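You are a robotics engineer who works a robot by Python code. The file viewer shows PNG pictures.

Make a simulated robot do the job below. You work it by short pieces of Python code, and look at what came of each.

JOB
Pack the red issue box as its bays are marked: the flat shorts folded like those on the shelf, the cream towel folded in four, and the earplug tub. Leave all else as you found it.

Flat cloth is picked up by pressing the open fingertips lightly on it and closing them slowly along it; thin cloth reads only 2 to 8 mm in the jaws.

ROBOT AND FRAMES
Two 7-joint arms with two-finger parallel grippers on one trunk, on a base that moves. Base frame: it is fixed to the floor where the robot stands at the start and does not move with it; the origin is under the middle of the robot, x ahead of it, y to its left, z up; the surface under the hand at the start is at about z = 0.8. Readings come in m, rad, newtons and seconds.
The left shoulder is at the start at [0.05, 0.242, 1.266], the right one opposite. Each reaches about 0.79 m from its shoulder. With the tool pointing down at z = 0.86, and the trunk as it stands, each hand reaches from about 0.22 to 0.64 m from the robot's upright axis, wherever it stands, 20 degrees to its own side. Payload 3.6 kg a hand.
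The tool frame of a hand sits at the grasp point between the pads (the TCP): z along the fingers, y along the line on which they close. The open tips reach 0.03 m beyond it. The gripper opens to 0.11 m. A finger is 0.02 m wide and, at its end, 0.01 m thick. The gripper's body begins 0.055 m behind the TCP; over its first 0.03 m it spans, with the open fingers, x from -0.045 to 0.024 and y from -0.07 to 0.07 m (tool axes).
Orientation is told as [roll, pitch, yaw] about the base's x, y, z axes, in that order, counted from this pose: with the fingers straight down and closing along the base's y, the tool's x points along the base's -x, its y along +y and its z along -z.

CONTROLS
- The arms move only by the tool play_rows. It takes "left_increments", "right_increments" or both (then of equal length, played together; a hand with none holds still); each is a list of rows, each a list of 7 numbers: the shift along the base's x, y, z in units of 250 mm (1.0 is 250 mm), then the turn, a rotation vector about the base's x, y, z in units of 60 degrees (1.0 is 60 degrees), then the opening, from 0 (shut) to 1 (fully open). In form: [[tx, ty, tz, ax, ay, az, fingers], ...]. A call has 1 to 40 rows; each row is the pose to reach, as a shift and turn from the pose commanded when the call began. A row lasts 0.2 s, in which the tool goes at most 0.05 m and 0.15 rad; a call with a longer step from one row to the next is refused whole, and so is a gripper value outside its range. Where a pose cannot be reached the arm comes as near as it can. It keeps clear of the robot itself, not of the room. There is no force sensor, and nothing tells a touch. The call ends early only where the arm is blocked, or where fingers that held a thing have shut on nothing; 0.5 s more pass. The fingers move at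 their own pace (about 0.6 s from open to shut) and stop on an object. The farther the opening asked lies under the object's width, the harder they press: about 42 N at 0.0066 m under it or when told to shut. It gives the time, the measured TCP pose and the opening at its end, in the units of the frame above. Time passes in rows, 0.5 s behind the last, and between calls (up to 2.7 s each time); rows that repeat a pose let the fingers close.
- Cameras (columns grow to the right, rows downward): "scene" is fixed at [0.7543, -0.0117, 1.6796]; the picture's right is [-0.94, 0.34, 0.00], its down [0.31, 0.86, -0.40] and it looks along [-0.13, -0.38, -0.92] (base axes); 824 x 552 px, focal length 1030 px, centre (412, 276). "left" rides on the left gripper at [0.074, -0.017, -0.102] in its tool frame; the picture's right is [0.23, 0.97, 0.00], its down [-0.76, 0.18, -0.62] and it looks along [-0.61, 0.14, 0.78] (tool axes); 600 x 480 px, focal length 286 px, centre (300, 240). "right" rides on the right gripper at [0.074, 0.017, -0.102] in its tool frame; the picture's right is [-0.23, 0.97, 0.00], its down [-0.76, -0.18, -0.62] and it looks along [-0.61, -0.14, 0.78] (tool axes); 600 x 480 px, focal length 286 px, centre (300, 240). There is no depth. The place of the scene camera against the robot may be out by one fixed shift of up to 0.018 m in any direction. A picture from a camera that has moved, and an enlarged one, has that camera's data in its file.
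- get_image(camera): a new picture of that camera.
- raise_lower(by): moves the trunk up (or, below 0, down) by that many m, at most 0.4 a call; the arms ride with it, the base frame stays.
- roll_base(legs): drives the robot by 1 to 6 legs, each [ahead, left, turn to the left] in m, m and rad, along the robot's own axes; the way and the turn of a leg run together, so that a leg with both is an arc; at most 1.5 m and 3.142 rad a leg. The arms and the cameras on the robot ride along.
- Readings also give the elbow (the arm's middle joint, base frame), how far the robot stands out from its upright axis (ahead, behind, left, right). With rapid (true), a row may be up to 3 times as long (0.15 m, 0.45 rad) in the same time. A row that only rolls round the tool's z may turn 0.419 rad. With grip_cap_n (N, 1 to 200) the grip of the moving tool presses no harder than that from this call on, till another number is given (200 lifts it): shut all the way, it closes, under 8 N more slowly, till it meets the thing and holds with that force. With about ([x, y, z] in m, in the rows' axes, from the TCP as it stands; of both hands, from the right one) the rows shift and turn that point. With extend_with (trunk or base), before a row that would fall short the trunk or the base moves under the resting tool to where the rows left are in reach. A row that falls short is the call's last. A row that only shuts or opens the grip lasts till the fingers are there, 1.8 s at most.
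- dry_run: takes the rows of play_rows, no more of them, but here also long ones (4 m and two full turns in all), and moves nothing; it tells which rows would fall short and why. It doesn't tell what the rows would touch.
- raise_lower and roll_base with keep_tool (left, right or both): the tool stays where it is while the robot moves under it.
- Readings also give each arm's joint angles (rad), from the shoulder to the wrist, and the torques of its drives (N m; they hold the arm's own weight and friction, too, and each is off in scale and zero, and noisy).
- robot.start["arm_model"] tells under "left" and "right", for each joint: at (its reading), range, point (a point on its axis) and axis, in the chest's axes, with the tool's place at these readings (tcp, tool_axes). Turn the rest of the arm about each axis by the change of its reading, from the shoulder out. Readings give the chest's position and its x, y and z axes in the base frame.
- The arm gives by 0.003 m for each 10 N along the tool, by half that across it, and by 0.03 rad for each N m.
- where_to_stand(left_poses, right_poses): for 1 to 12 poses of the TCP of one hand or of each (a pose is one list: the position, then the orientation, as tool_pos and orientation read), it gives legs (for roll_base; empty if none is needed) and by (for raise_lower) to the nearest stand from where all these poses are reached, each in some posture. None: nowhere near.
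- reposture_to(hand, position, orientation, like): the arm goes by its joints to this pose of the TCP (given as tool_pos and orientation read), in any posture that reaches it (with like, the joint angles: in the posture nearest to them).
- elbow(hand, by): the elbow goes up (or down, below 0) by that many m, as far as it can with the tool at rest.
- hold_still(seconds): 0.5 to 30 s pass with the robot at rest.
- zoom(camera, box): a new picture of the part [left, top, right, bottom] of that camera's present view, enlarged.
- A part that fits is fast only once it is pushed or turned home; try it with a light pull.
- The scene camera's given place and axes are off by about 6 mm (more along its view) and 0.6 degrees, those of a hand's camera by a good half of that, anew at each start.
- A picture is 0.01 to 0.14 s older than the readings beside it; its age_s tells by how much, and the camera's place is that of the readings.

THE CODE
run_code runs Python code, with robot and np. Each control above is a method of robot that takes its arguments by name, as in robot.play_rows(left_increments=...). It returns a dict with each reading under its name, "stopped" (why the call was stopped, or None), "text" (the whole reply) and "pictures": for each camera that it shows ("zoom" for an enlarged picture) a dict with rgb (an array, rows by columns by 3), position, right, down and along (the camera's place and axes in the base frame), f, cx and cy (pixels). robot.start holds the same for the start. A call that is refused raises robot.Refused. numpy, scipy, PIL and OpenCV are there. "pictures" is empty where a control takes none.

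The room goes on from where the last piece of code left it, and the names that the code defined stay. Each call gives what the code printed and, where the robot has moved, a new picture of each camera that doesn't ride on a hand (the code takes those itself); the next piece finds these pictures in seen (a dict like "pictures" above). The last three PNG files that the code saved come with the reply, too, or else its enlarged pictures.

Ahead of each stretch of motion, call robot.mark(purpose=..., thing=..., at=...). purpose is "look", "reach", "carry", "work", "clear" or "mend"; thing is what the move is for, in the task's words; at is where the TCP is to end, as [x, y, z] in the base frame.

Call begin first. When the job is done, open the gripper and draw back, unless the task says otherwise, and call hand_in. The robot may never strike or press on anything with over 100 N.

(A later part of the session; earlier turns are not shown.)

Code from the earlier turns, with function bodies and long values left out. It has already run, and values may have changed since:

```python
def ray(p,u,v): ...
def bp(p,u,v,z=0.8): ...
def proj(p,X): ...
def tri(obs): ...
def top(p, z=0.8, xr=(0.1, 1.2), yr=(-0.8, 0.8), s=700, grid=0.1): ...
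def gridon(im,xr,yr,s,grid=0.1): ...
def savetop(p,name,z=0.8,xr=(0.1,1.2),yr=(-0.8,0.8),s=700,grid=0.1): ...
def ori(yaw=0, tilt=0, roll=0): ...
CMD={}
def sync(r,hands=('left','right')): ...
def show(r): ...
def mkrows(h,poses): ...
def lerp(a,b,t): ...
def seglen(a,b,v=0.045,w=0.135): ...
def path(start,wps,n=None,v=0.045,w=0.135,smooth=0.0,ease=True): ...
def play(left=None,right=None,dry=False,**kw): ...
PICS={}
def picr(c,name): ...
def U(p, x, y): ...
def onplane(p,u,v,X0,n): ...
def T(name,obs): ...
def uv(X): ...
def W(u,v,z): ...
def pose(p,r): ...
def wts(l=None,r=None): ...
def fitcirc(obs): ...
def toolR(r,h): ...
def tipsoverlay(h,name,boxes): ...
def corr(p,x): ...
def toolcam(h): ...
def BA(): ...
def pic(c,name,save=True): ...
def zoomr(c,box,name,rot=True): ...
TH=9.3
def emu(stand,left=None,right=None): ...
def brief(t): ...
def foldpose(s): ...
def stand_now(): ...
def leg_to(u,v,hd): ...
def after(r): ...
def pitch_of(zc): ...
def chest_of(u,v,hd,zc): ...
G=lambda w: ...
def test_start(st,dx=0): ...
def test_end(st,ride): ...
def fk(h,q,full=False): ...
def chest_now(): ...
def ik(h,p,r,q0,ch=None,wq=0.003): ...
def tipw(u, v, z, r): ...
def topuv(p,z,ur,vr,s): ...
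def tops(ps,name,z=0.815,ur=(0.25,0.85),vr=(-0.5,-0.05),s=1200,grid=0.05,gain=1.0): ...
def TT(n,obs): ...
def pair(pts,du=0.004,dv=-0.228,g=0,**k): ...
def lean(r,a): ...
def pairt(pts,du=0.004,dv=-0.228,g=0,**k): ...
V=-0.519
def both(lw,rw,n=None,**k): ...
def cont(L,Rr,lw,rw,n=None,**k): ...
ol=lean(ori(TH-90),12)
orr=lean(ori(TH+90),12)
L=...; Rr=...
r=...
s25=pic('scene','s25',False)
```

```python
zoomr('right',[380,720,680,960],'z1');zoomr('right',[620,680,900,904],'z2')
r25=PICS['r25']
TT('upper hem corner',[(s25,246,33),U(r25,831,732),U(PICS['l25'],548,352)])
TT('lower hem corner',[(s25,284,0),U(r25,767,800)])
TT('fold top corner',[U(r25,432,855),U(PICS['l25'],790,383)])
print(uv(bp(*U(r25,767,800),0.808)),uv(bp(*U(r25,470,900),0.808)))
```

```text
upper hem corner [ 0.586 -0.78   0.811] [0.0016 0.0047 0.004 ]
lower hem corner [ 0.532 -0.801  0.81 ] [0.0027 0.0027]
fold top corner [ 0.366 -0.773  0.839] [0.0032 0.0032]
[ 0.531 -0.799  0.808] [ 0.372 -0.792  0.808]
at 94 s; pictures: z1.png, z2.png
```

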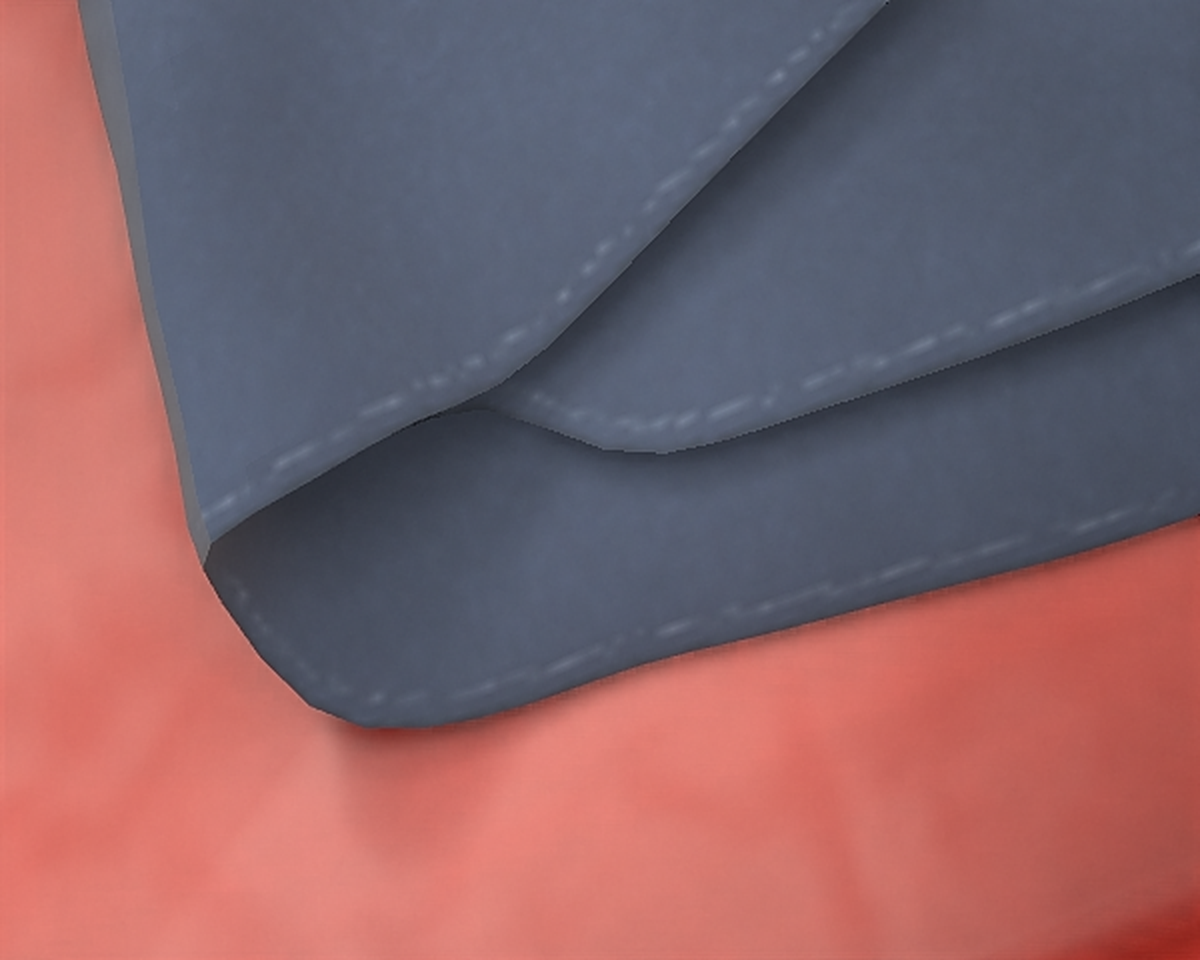

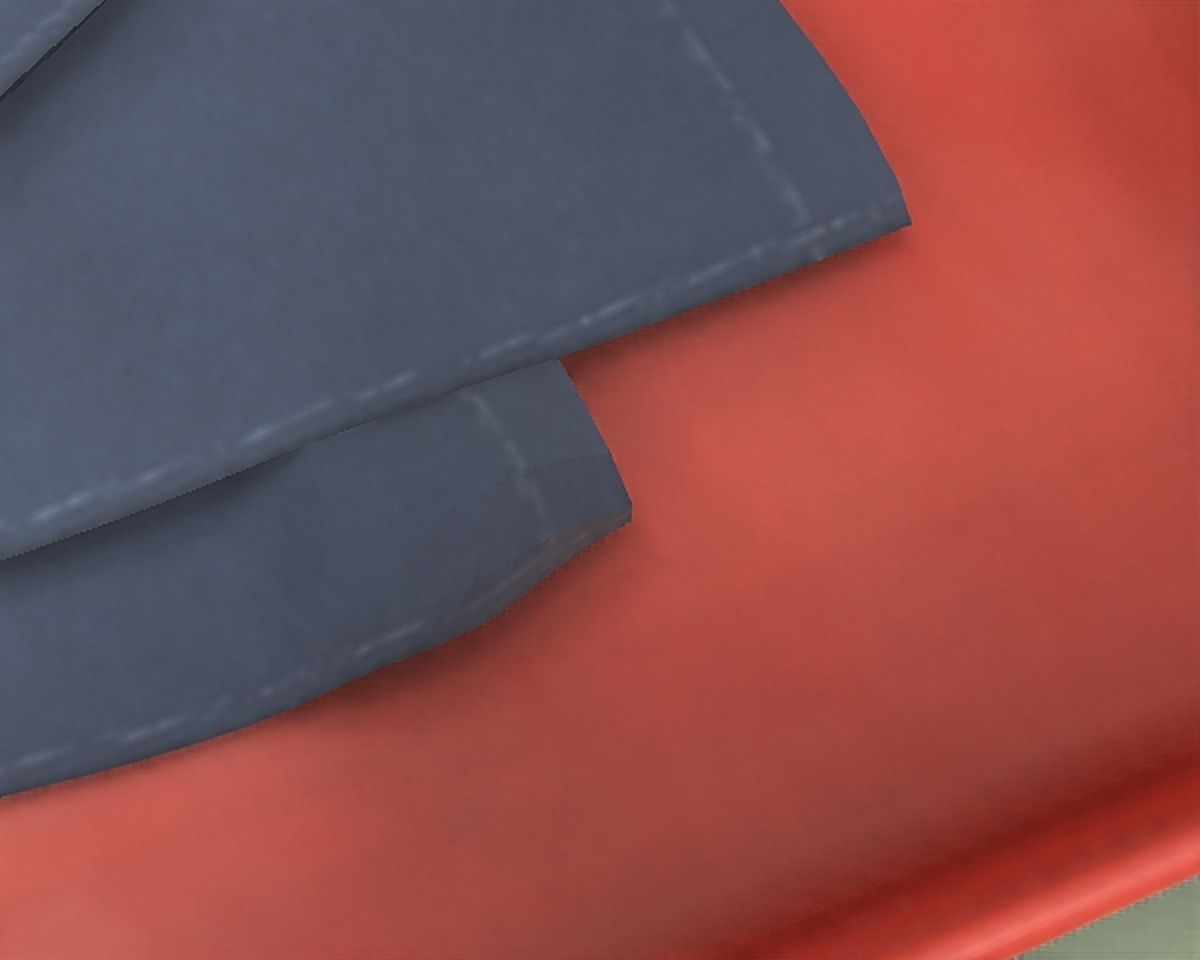

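```python
Rr=path(CMD['right'],[[W(0.475,-0.79,0.93),ori(TH+90),0.1],[W(0.48,-0.794,0.86),ori(TH+90),0.0]],v=0.04,smooth=0.5)
r=play(None,Rr,dry=True)
if 'every row' in r['text']:
    robot.mark(purpose='mend',thing='the flat shorts',at=list(map(float,W(0.48,-0.794,0.835))))
    r=play(None,Rr); p=picr('right','r26')
    tops([p],'t.png',z=0.809,ur=(0.35,0.65),vr=(-0.86,-0.70),s=3000,grid=0.02)
```

```text
every row is in reach
stopped: None clock 95.4
  left [0.4987, -0.3837, 1.0601] [  0.1  -0.2 -75.9] w 0.0802 cmd [ 0.4987 -0.3845  1.06  ] elb [0.4299, -0.1021, 1.2419] q [1.778, 0.265, -1.546, 1.873, 2.29, -1.934, 0.737]
  right [0.6017, -0.7067, 0.8597] [-0.1 -0.2 99.2] w 0.0 cmd [ 0.602 -0.706  0.86 ] elb [0.4, -0.9112, 1.093] q [0.887, 1.03, -1.063, 1.82, 1.689, -1.759, -0.304]
  base [0.1158, -0.461, 0.175] chest [0.1596, -0.4499, 1.2166] [-0.33, 0.433]
at 95 s; pictures: scene, r26.png, t.png
```

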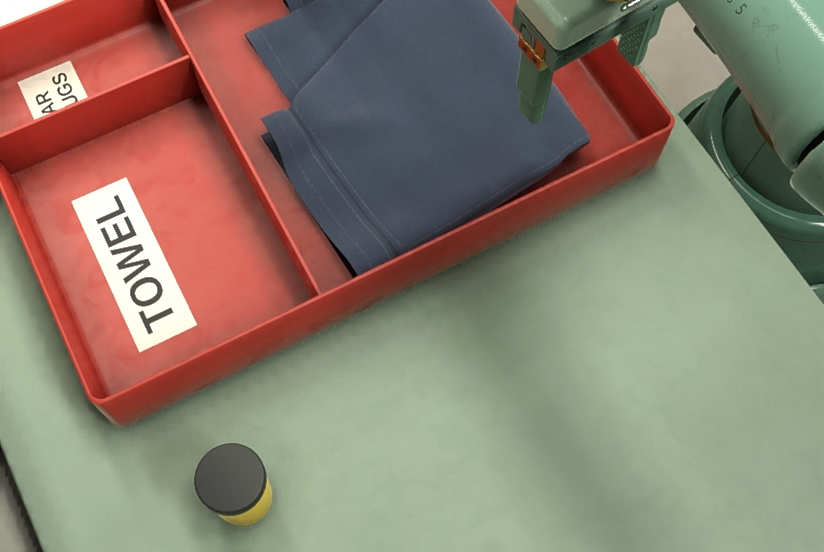

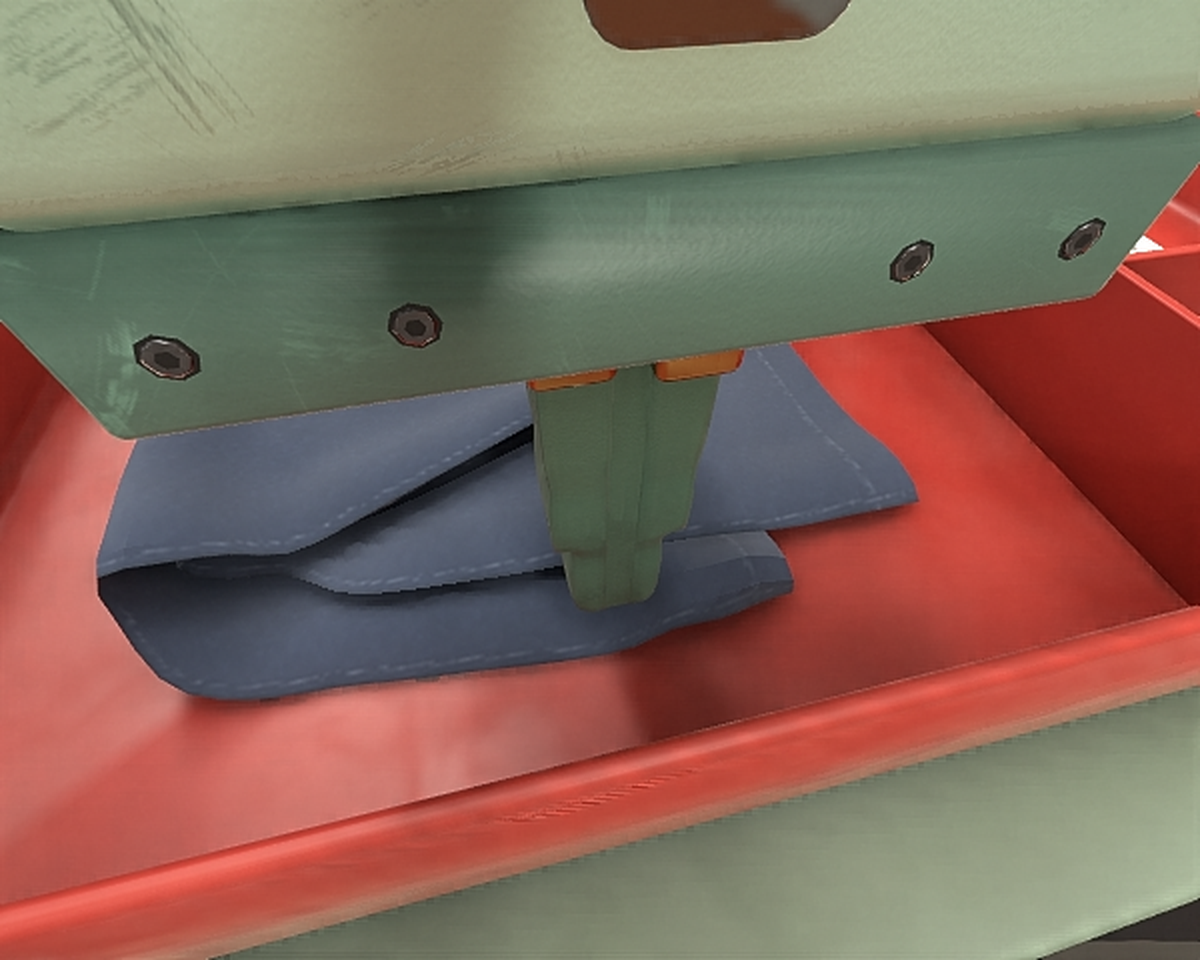

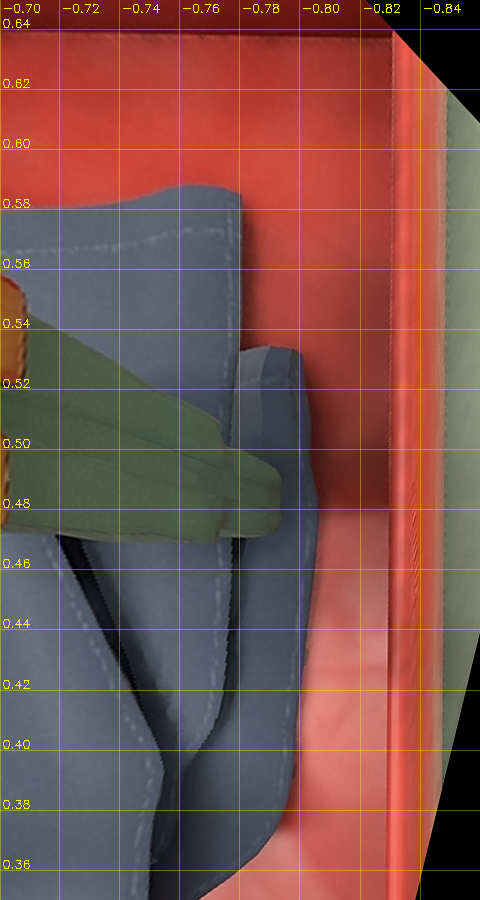

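```python
o=ori(TH+90)
Rr=path(CMD['right'],[[W(0.48,-0.797,0.8355),o,0]],n=3,ease=False)
Rr+=path(Rr[-1],[[W(0.51,-0.793,0.8355),o,0]],n=5,ease=False)
robot.mark(purpose='mend',thing='the flat shorts',at=list(map(float,Rr[-1][0])))
r=play(None,Rr); p=picr('right','r27')
tops([p],'t.png',z=0.809,ur=(0.35,0.65),vr=(-0.86,-0.70),s=3000,grid=0.02)
```

```text
stopped: None clock 97.3
  left [0.4984, -0.3837, 1.0601] [  0.1  -0.2 -75.9] w 0.0802 cmd [ 0.4987 -0.3845  1.06  ] elb [0.4299, -0.1021, 1.2419] q [1.778, 0.265, -1.546, 1.873, 2.288, -1.934, 0.737]
  right [0.6306, -0.7002, 0.8372] [-0.1 -0.2 99.3] w 0.0 cmd [ 0.6314 -0.7002  0.8355] elb [0.4149, -0.888, 1.0761] q [0.897, 0.929, -1.065, 1.649, 1.646, -1.731, -0.394]
  base [0.1158, -0.461, 0.173] chest [0.1592, -0.4498, 1.2167] [-0.33, 0.433]
at 97 s; pictures: scene, r27.png, t.png
```

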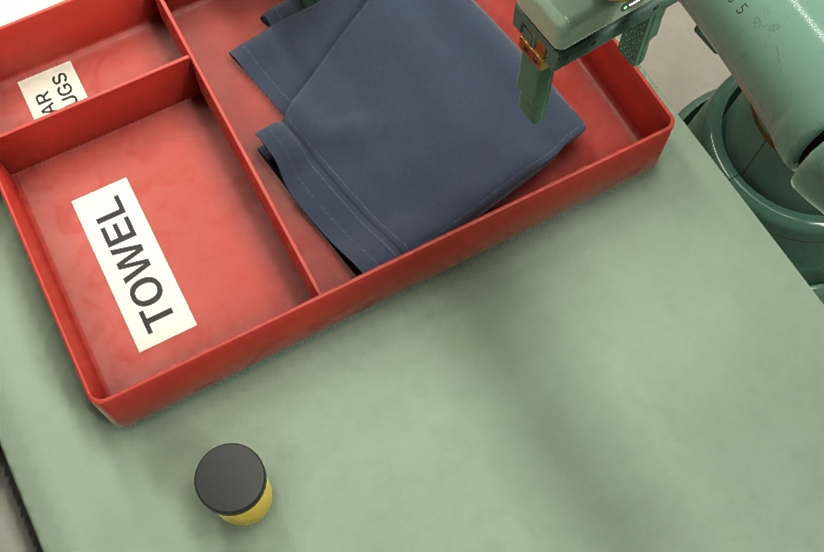

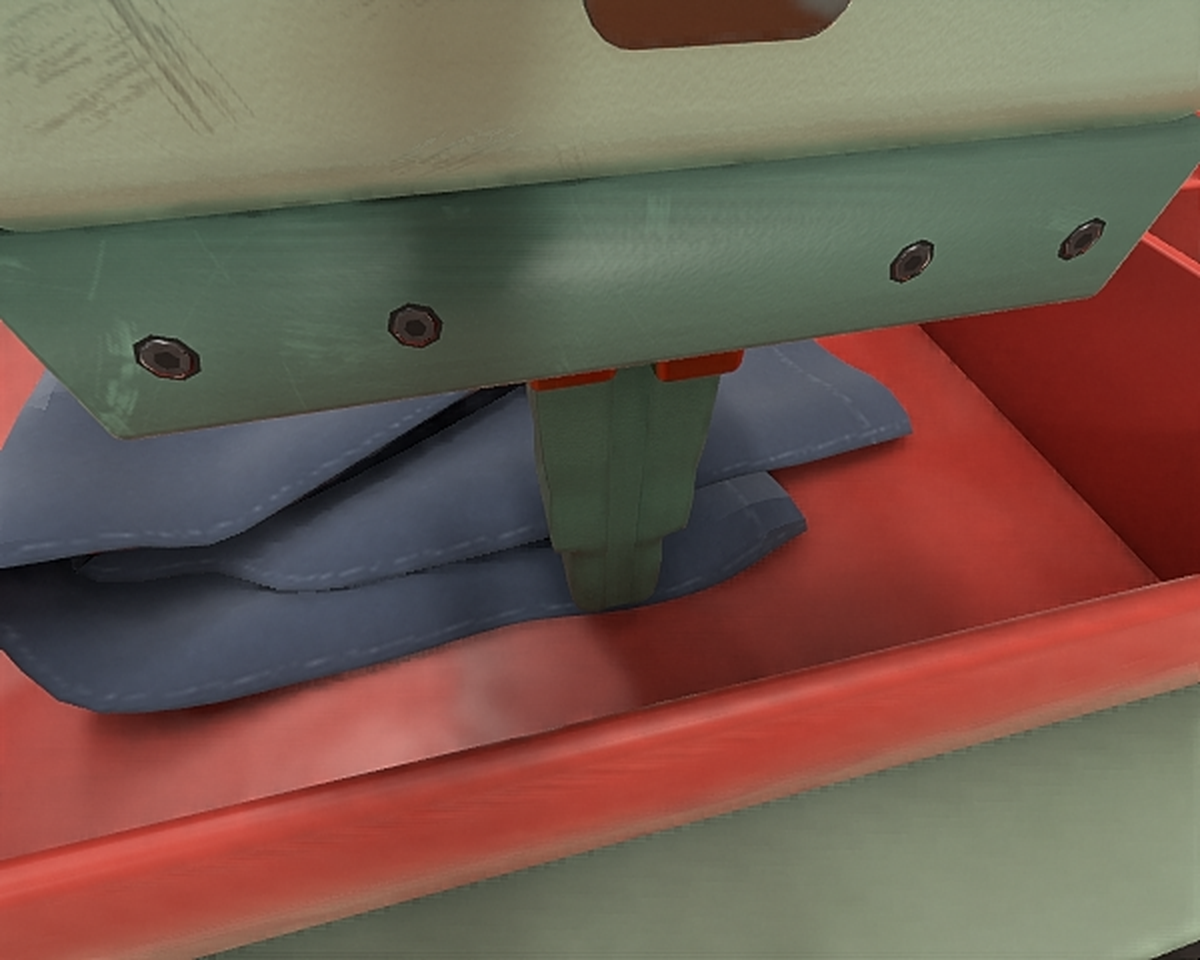

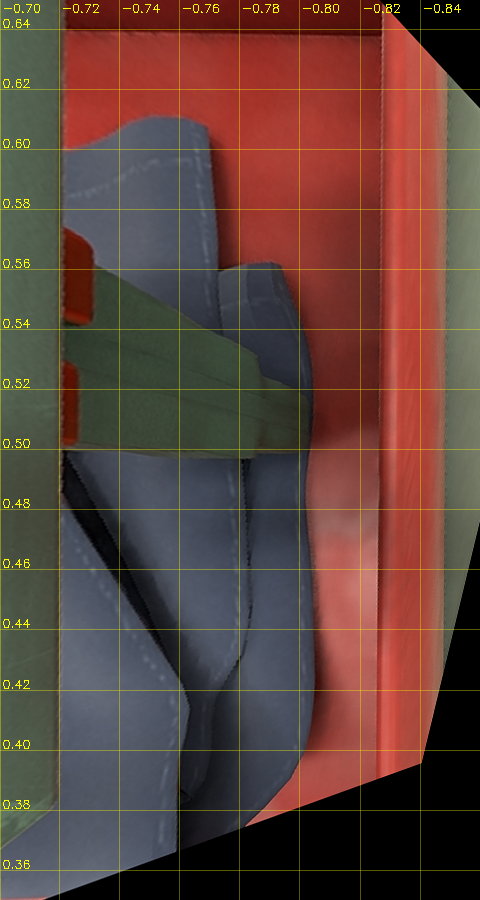

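```python
picr('left','l27')
def RF(x,y,z,st=None):
    u,v,hd=st if st is not None else stand_now(); a=np.radians(hd); return W(u+x*np.cos(a)-y*np.sin(a),v+x*np.sin(a)+y*np.cos(a),z)
L,Rr=both([[RF(0.43,0.20,1.0),ori(TH+0.6,5),G(0.06)]],[[W(0.51,-0.793,0.90),ori(TH+90),0.1],[W(0.50,-0.72,0.98),ori(TH+55),0.3],[RF(0.46,-0.06,1.0),ori(TH+0.6,5),G(0.06)]],smooth=1)
r=play(L,Rr,dry=True)
for st in [(0.03,0.2,15,1.217),(0.04,0.2,12,1.217),(0.04,0.17,15,1.217)]:
    print(st,brief(emu(st,[[W(0.52,0.40,0.83),ori(TH+30,0),0]],[[W(0.59,0.215,0.83),ori(TH+3,0),0]])))
if 'every row' in r['text']:
    robot.mark(purpose='reach',thing='the cream towel',at=list(map(float,W(0.59,0.215,0.83))))
    r=play(L,Rr)
    after(robot.roll_base(legs=[leg_to(0.03,0.2,15)]))
    picr('left','l28');picr('right','r28')
```

```text
every row is in reach
(0.03, 0.2, 15, 1.217) OK
(0.04, 0.2, 12, 1.217) OK
(0.04, 0.17, 15, 1.217) OK
stopped: None clock 101.0
  left [0.5055, -0.1896, 0.9999] [ 0.2 -5.2  9.8] w 0.0602 cmd [ 0.505 -0.19   1.   ] elb [0.324, 0.0409, 1.234] q [1.806, 0.84, -1.791, 2.087, 1.984, -1.663, 1.752]
  right [0.5792, -0.4408, 1.0001] [-0.1 -4.9  9.9] w 0.059 cmd [ 0.5793 -0.441   1.    ] elb [0.5281, -0.7309, 1.177] q [1.559, 0.415, -1.489, 1.801, 2.018, -1.969, 2.023]
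  base [0.1158, -0.461, 0.175] chest [0.1598, -0.4498, 1.2165] [-0.33, 0.433]
stopped: None clock 105.0
  left [0.3249, 0.5465, 1.0] [ 0.2 -5.2 23. ] w 0.0602 cmd [0.3249 0.5465 1.    ] elb [0.095, 0.7302, 1.2338] q [1.806, 0.84, -1.791, 2.087, 1.984, -1.663, 1.751]
  right [0.4545, 0.3191, 1.0] [-0.1 -4.9 23.2] w 0.059 cmd [0.4545 0.3191 1.    ] elb [0.471, 0.025, 1.177] q [1.559, 0.415, -1.489, 1.801, 2.018, -1.969, 2.021]
  base [0.0065, 0.1961, 0.407] chest [0.0481, 0.2142, 1.2168] [-0.33, 0.433]
  stand [ 0.0381  0.1925 14.0194] L [0.409 0.487 1.   ] R [0.5   0.241 1.   ] [0.5, 0.32, 0.52, 0.4]
at 105 s; pictures: scene, l27.png, l28.png, r28.png
```

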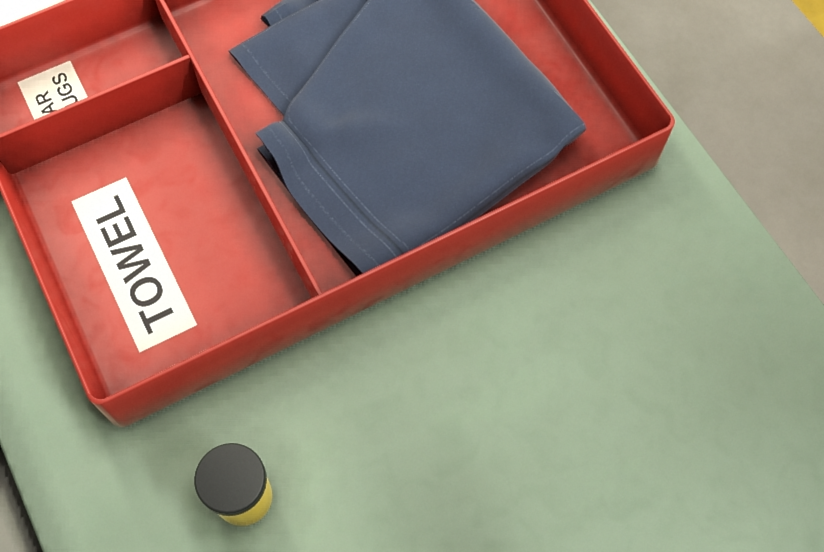

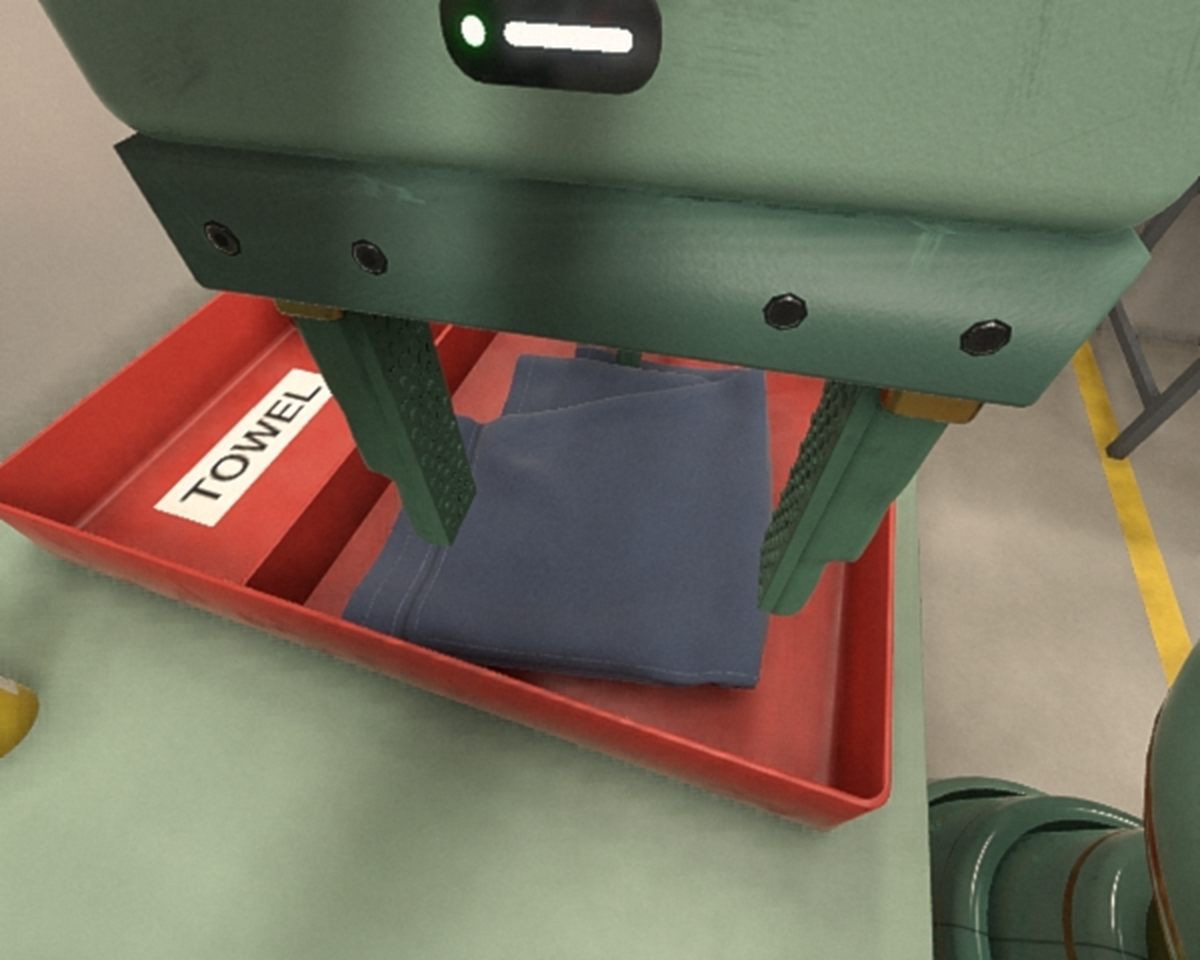

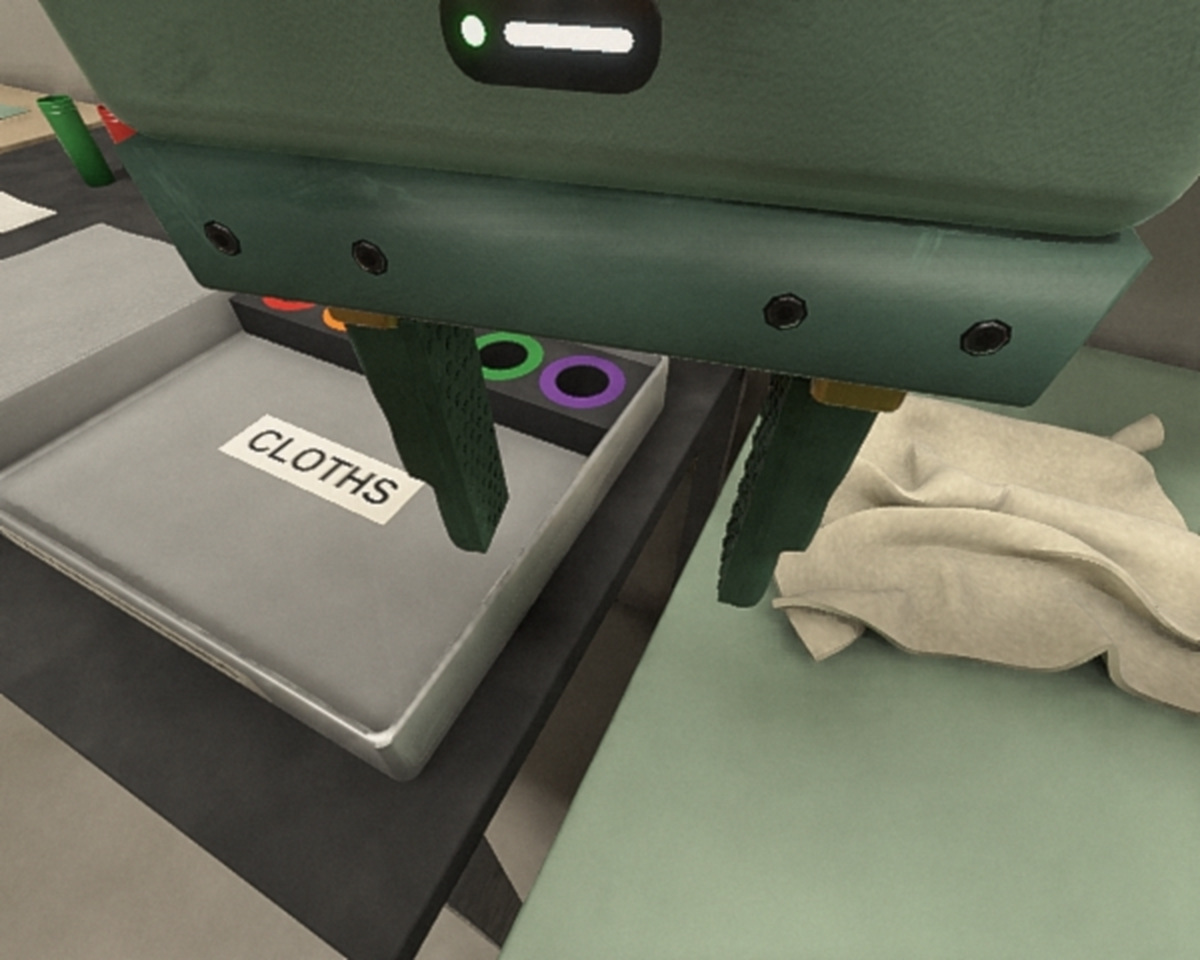

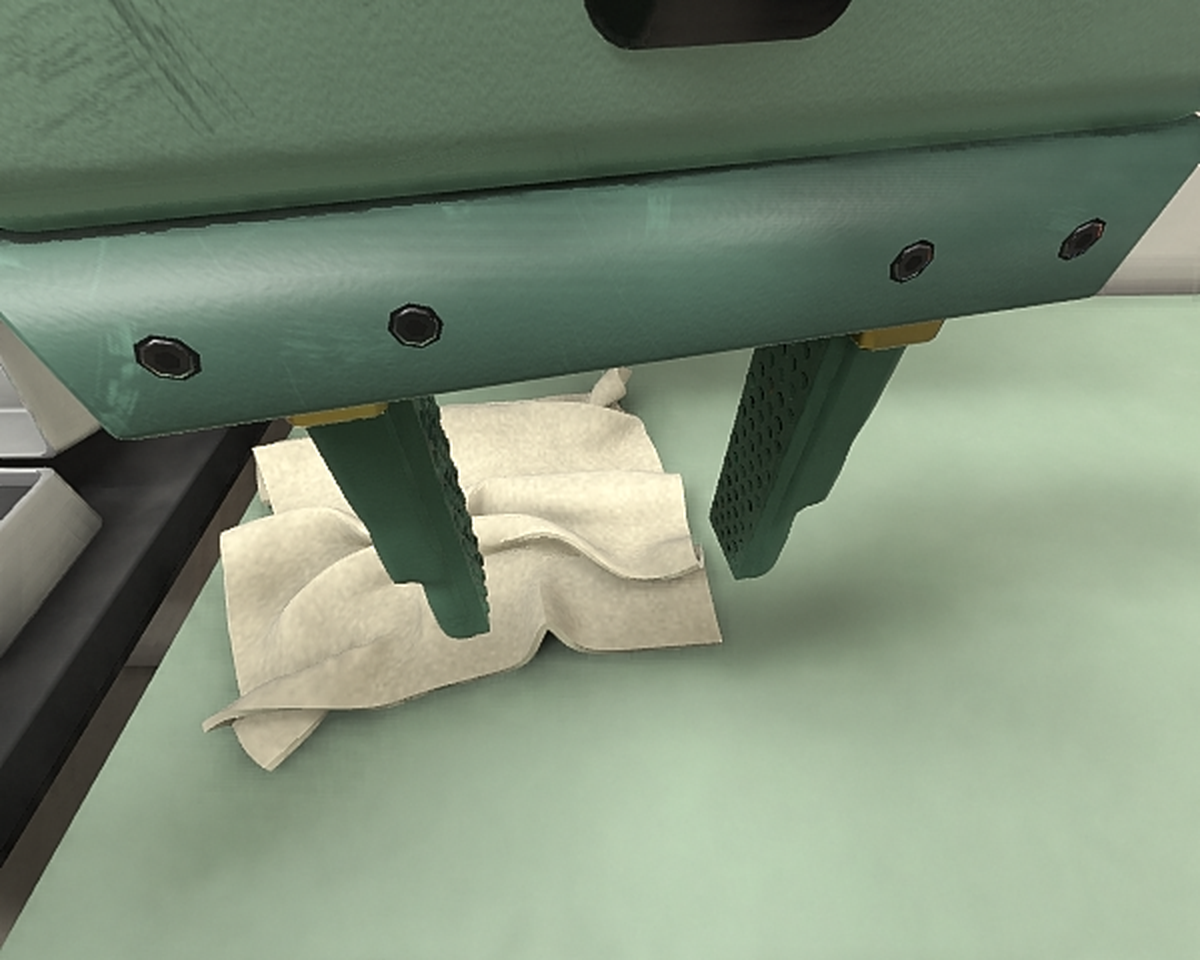

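```python
l28,r28=PICS['l28'],PICS['r28']
zoomr('left',[750,520,950,680],'z1');zoomr('right',[170,620,400,804],'z2')
TT('tip',[U(l28,773,603),U(r28,203,727),U(PICS['l1c'],412,589)])
TT('low corner',[U(l28,817,660),U(r28,269,770),U(PICS['l1c'],423,624)])
TT('right corner',[U(r28,722,642),U(PICS['l1c'],650,716),U(PICS['l3c'],389,600)])
TT('bump',[U(l28,1108,648),U(r28,548,628)])
tops([l28,r28],'t.png',z=0.806,ur=(0.45,0.85),vr=(0.15,0.52),s=1800)
```

```text
tip [0.525 0.436 0.813] [0.0007 0.0025 0.0018]
low corner [0.511 0.404 0.8  ] [0.0008 0.0028 0.002 ]
right corner [0.577 0.183 0.799] [0.0036 0.0017 0.002 ]
bump [0.573 0.274 0.821] [0.0018 0.0018]
at 105 s; pictures: z1.png, z2.png, t.png
```

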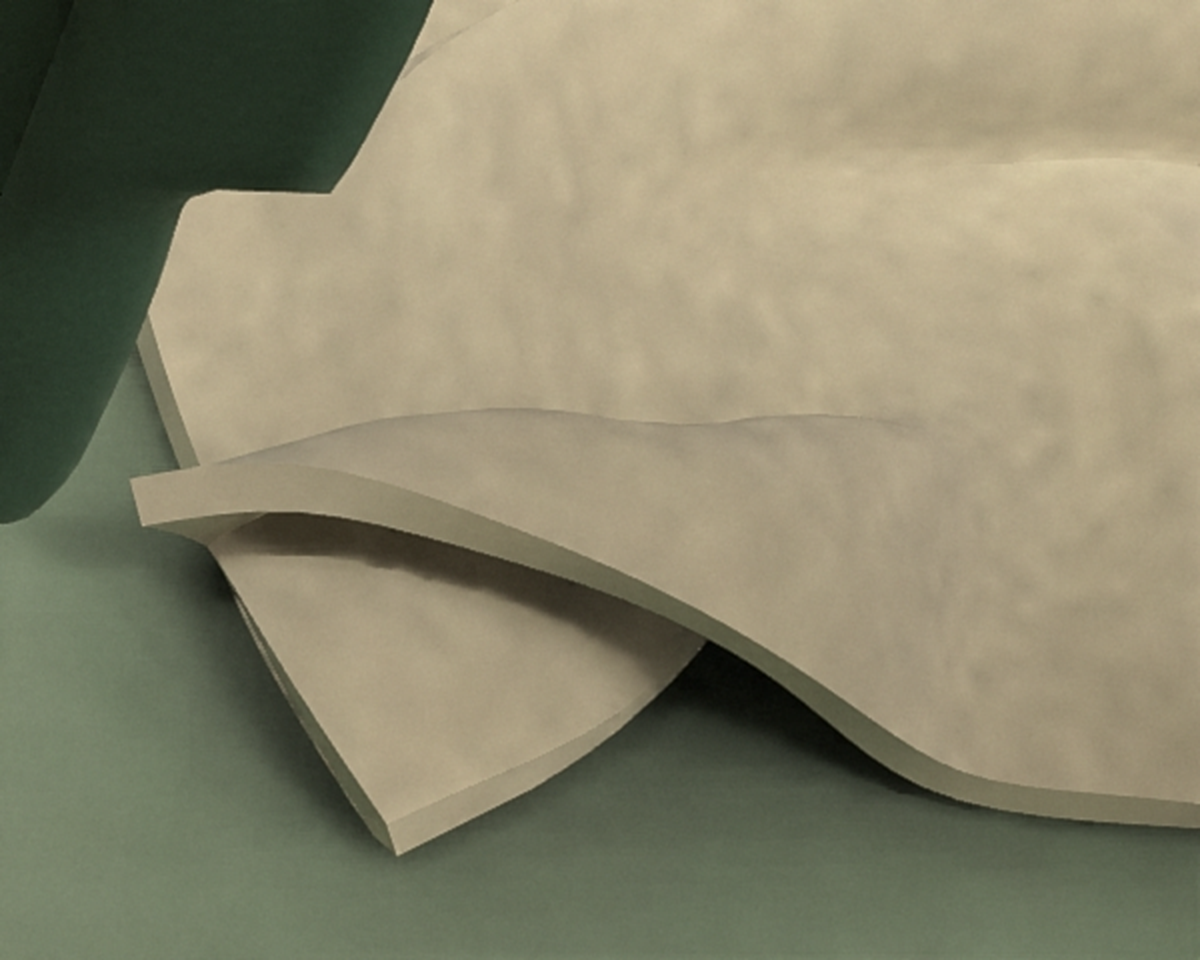

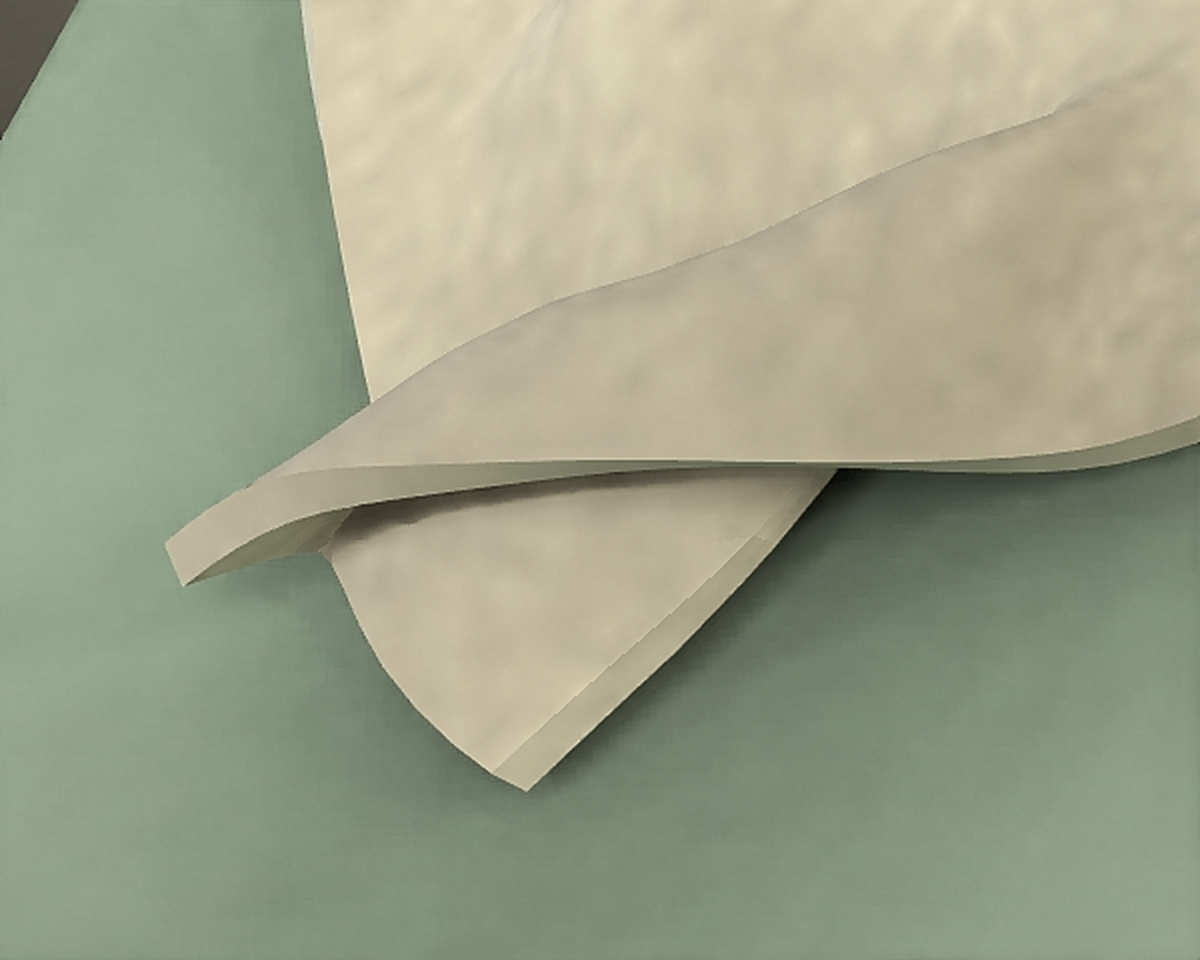

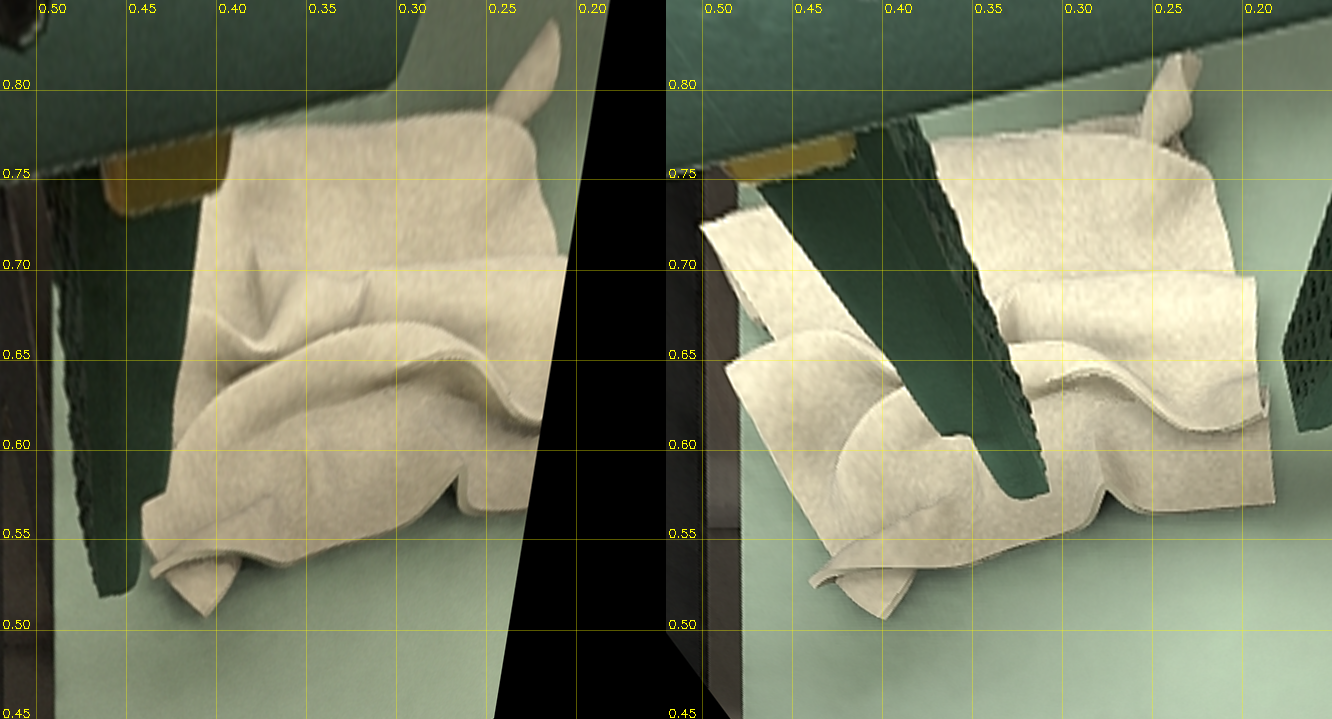

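```python
L,Rr=both([[W(0.47,0.45,0.93),ori(TH-45,2),G(0.05)],[W(0.528,0.432,0.875),ori(TH-80),G(0.04)]],[[W(0.525,0.225,0.895),ori(TH+6,2),G(0.05)],[W(0.575,0.217,0.86),ori(TH+3),G(0.045)]],v=0.035,smooth=0.6)
r=play(L,Rr,dry=True)
if 'every row' in r['text']:
    robot.mark(purpose='reach',thing='the cream towel',at=list(map(float,W(0.58,0.215,0.83))))
    r=play(L,Rr)
    picr('left','l29');picr('right','r29');zoomr('left',[450,480,800,760],'z1')
```

```text
every row is in reach
stopped: None clock 109.1
  left [0.4503, 0.5119, 0.8754] [ -0.2   0.2 -70.6] w 0.0402 cmd [0.4512 0.5116 0.875 ] elb [0.1979, 0.64, 1.1269] q [1.4, 0.382, -1.593, 1.335, 1.833, -1.658, -0.161]
  right [0.5323, 0.3065, 0.8599] [-0.1  0.  12.1] w 0.047 cmd [0.5324 0.3071 0.86  ] elb [0.4502, 0.0329, 1.0989] q [1.29, 0.363, -1.471, 1.33, 1.745, -1.73, 1.696]
  base [0.0066, 0.1958, 0.407] chest [0.0478, 0.2143, 1.2168] [-0.33, 0.433]
at 109 s; pictures: scene, l29.png, r29.png, z1.png
```

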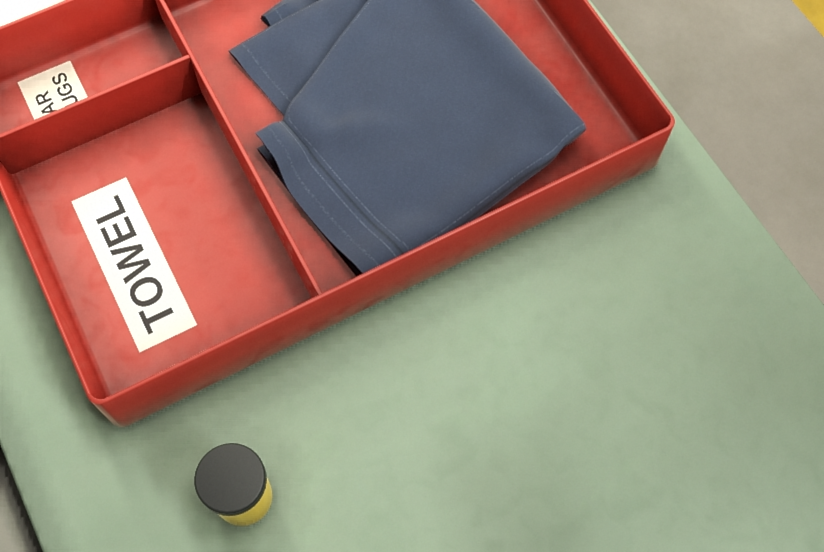

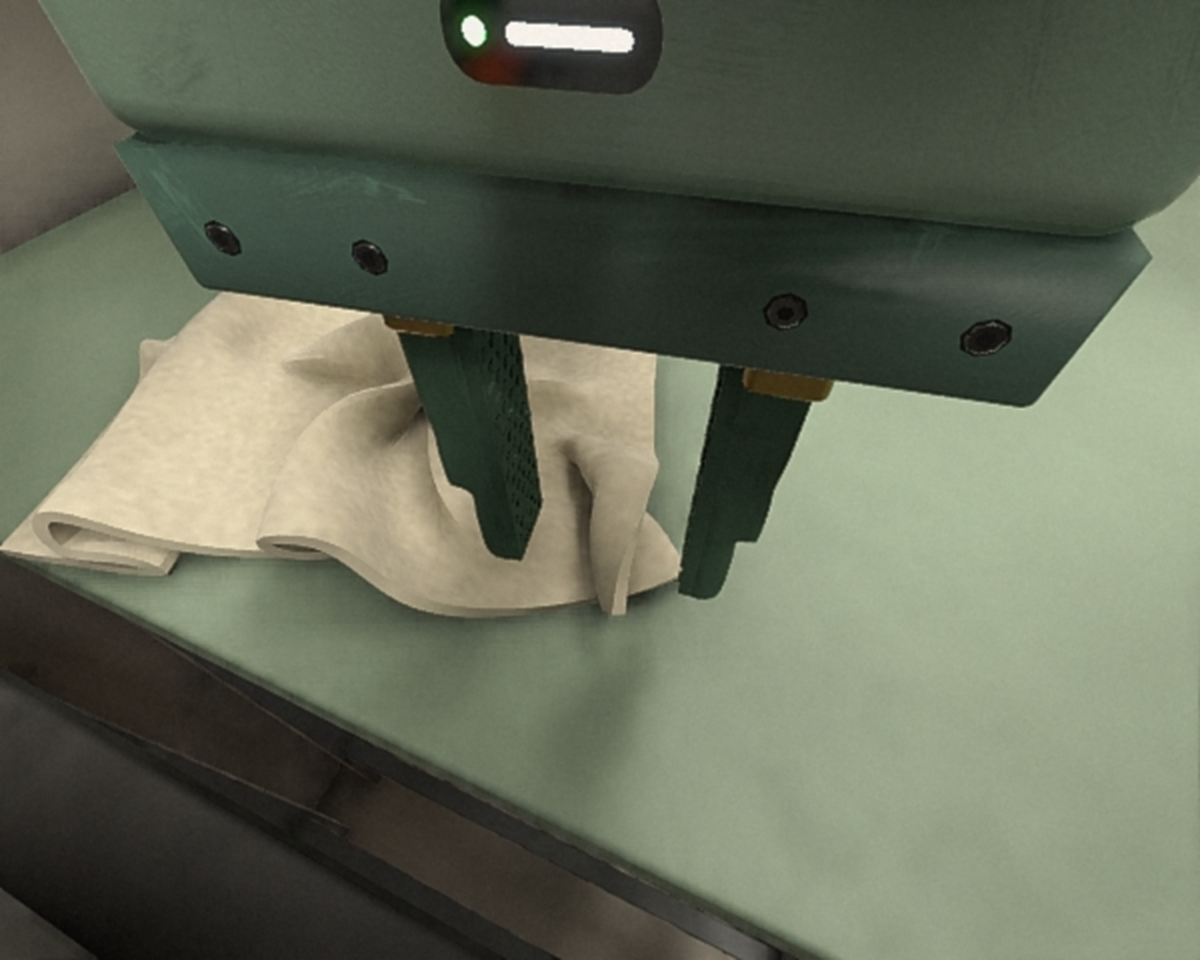

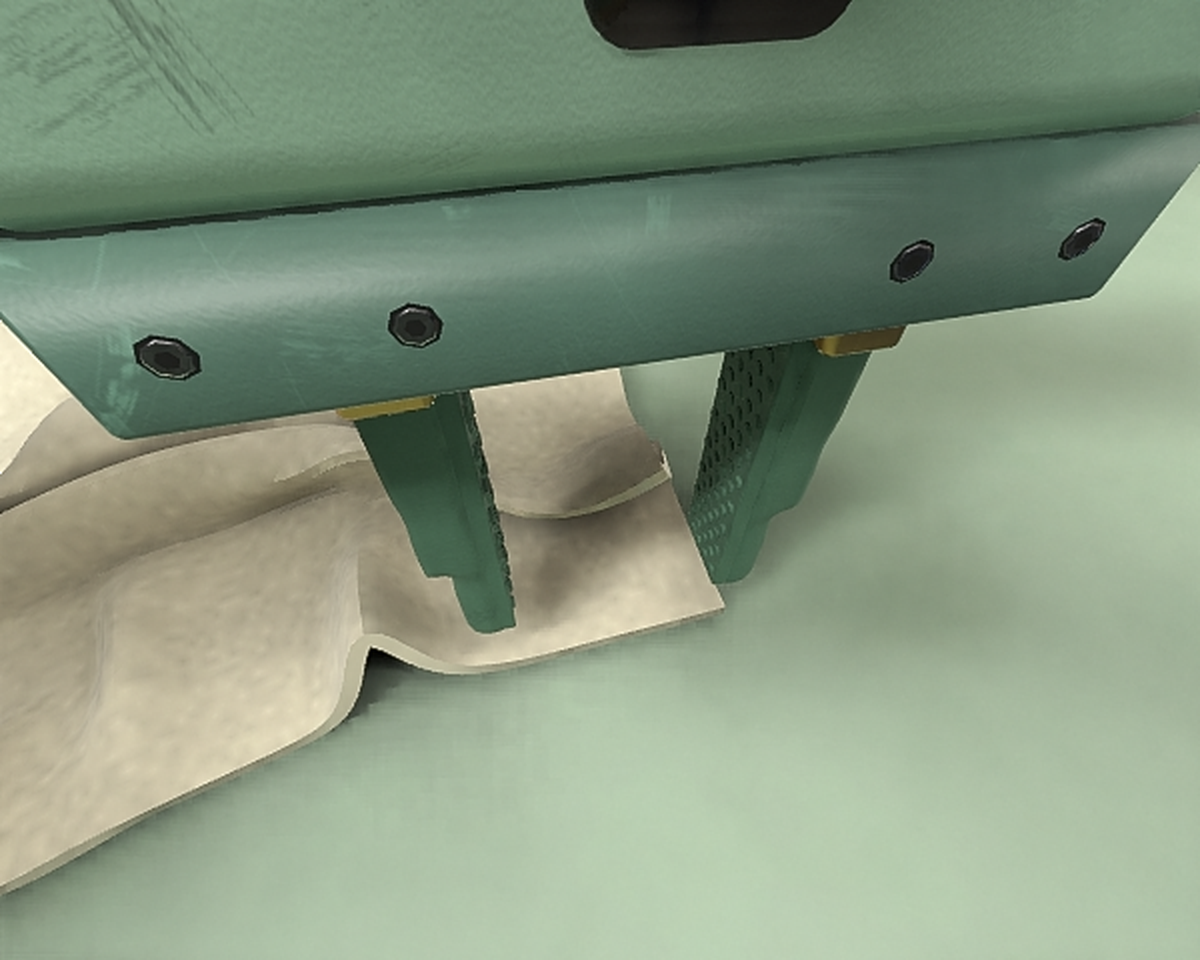

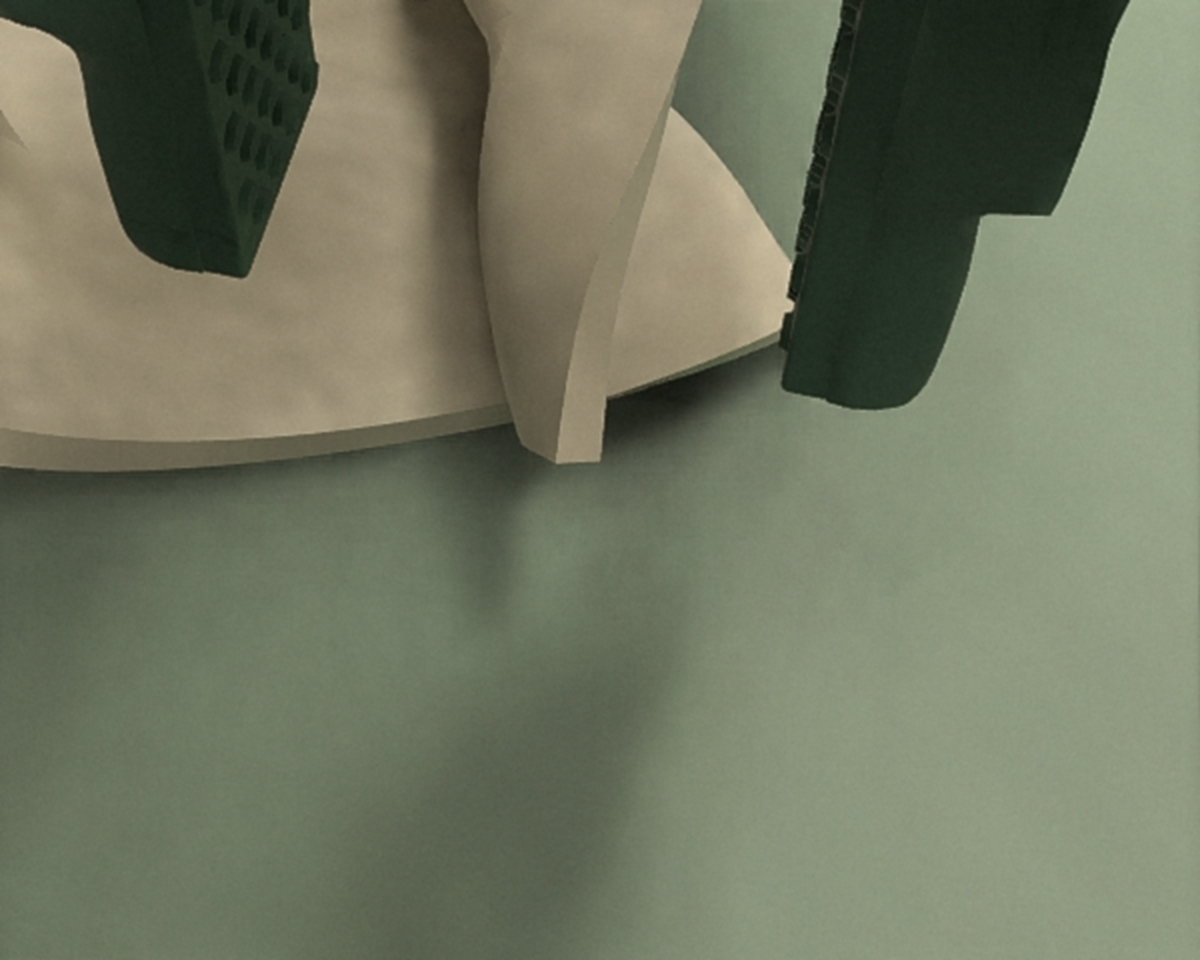

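```python
l29,r29=PICS['l29'],PICS['r29']
TT('tip',[U(l29,619,614.5),U(l28,772.7,603.7),U(r28,203.5,728)])
TT('low',[U(l29,684,574),U(l28,816,660),U(r28,268,770)])
TT('right corner',[U(r29,724,607),U(r28,722,642)])
def epi(o1,p2,poly):
    # intersect the ray of o1 with the polyline (rotated doubled px) seen in p2
    best=None
    for a,b in zip(poly[:-1],poly[1:]):
        for t in np.linspace(0,1,30):
            q=np.array(a)*(1-t)+np.array(b)*t; X,e=tri([o1,U(p2,*q)])
            if best is None or e[0]<best[1]: best=(uv(X),round(e[0],4))
    return best
edge29=[(619,614),(621,580),(630,545),(643,510),(655,470),(655,430)]
for q in [(300,490),(400,505),(550,565),(700,620)]:
    print(q,epi(U(l28,750+q[0]/6,520+q[1]/6),l29,edge29))
for q in [(470,672),(600,642),(724,607),(670,478),(560,518)]: print(q,uv(bp(*U(r29,*q),0.802)),uv(bp(*U(r29,*q),0.812)))
```

```text
tip [0.523 0.435 0.814] [0.001  0.0021 0.0014]
low [0.51  0.405 0.798] [0.0008 0.002  0.0015]
right corner [0.577 0.179 0.794] [0.0003 0.0003]
(300, 490) (array([0.525, 0.424, 0.826]), np.float64(0.0))
(400, 505) (array([0.526, 0.416, 0.828]), np.float64(0.0))
(550, 565) (array([0.527, 0.403, 0.826]), np.float64(0.0))
(700, 620) (array([0.529, 0.39 , 0.825]), np.float64(0.0))
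(470, 672) [0.567 0.255 0.802] [0.563 0.254 0.812]
(600, 642) [0.569 0.219 0.802] [0.565 0.22  0.812]
(724, 607) [0.573 0.182 0.802] [0.568 0.186 0.812]
(670, 478) [0.622 0.185 0.802] [0.614 0.188 0.812]
(560, 518) [0.612 0.224 0.802] [0.605 0.225 0.812]
at 109 s; pictures: none, as the robot has not moved
```

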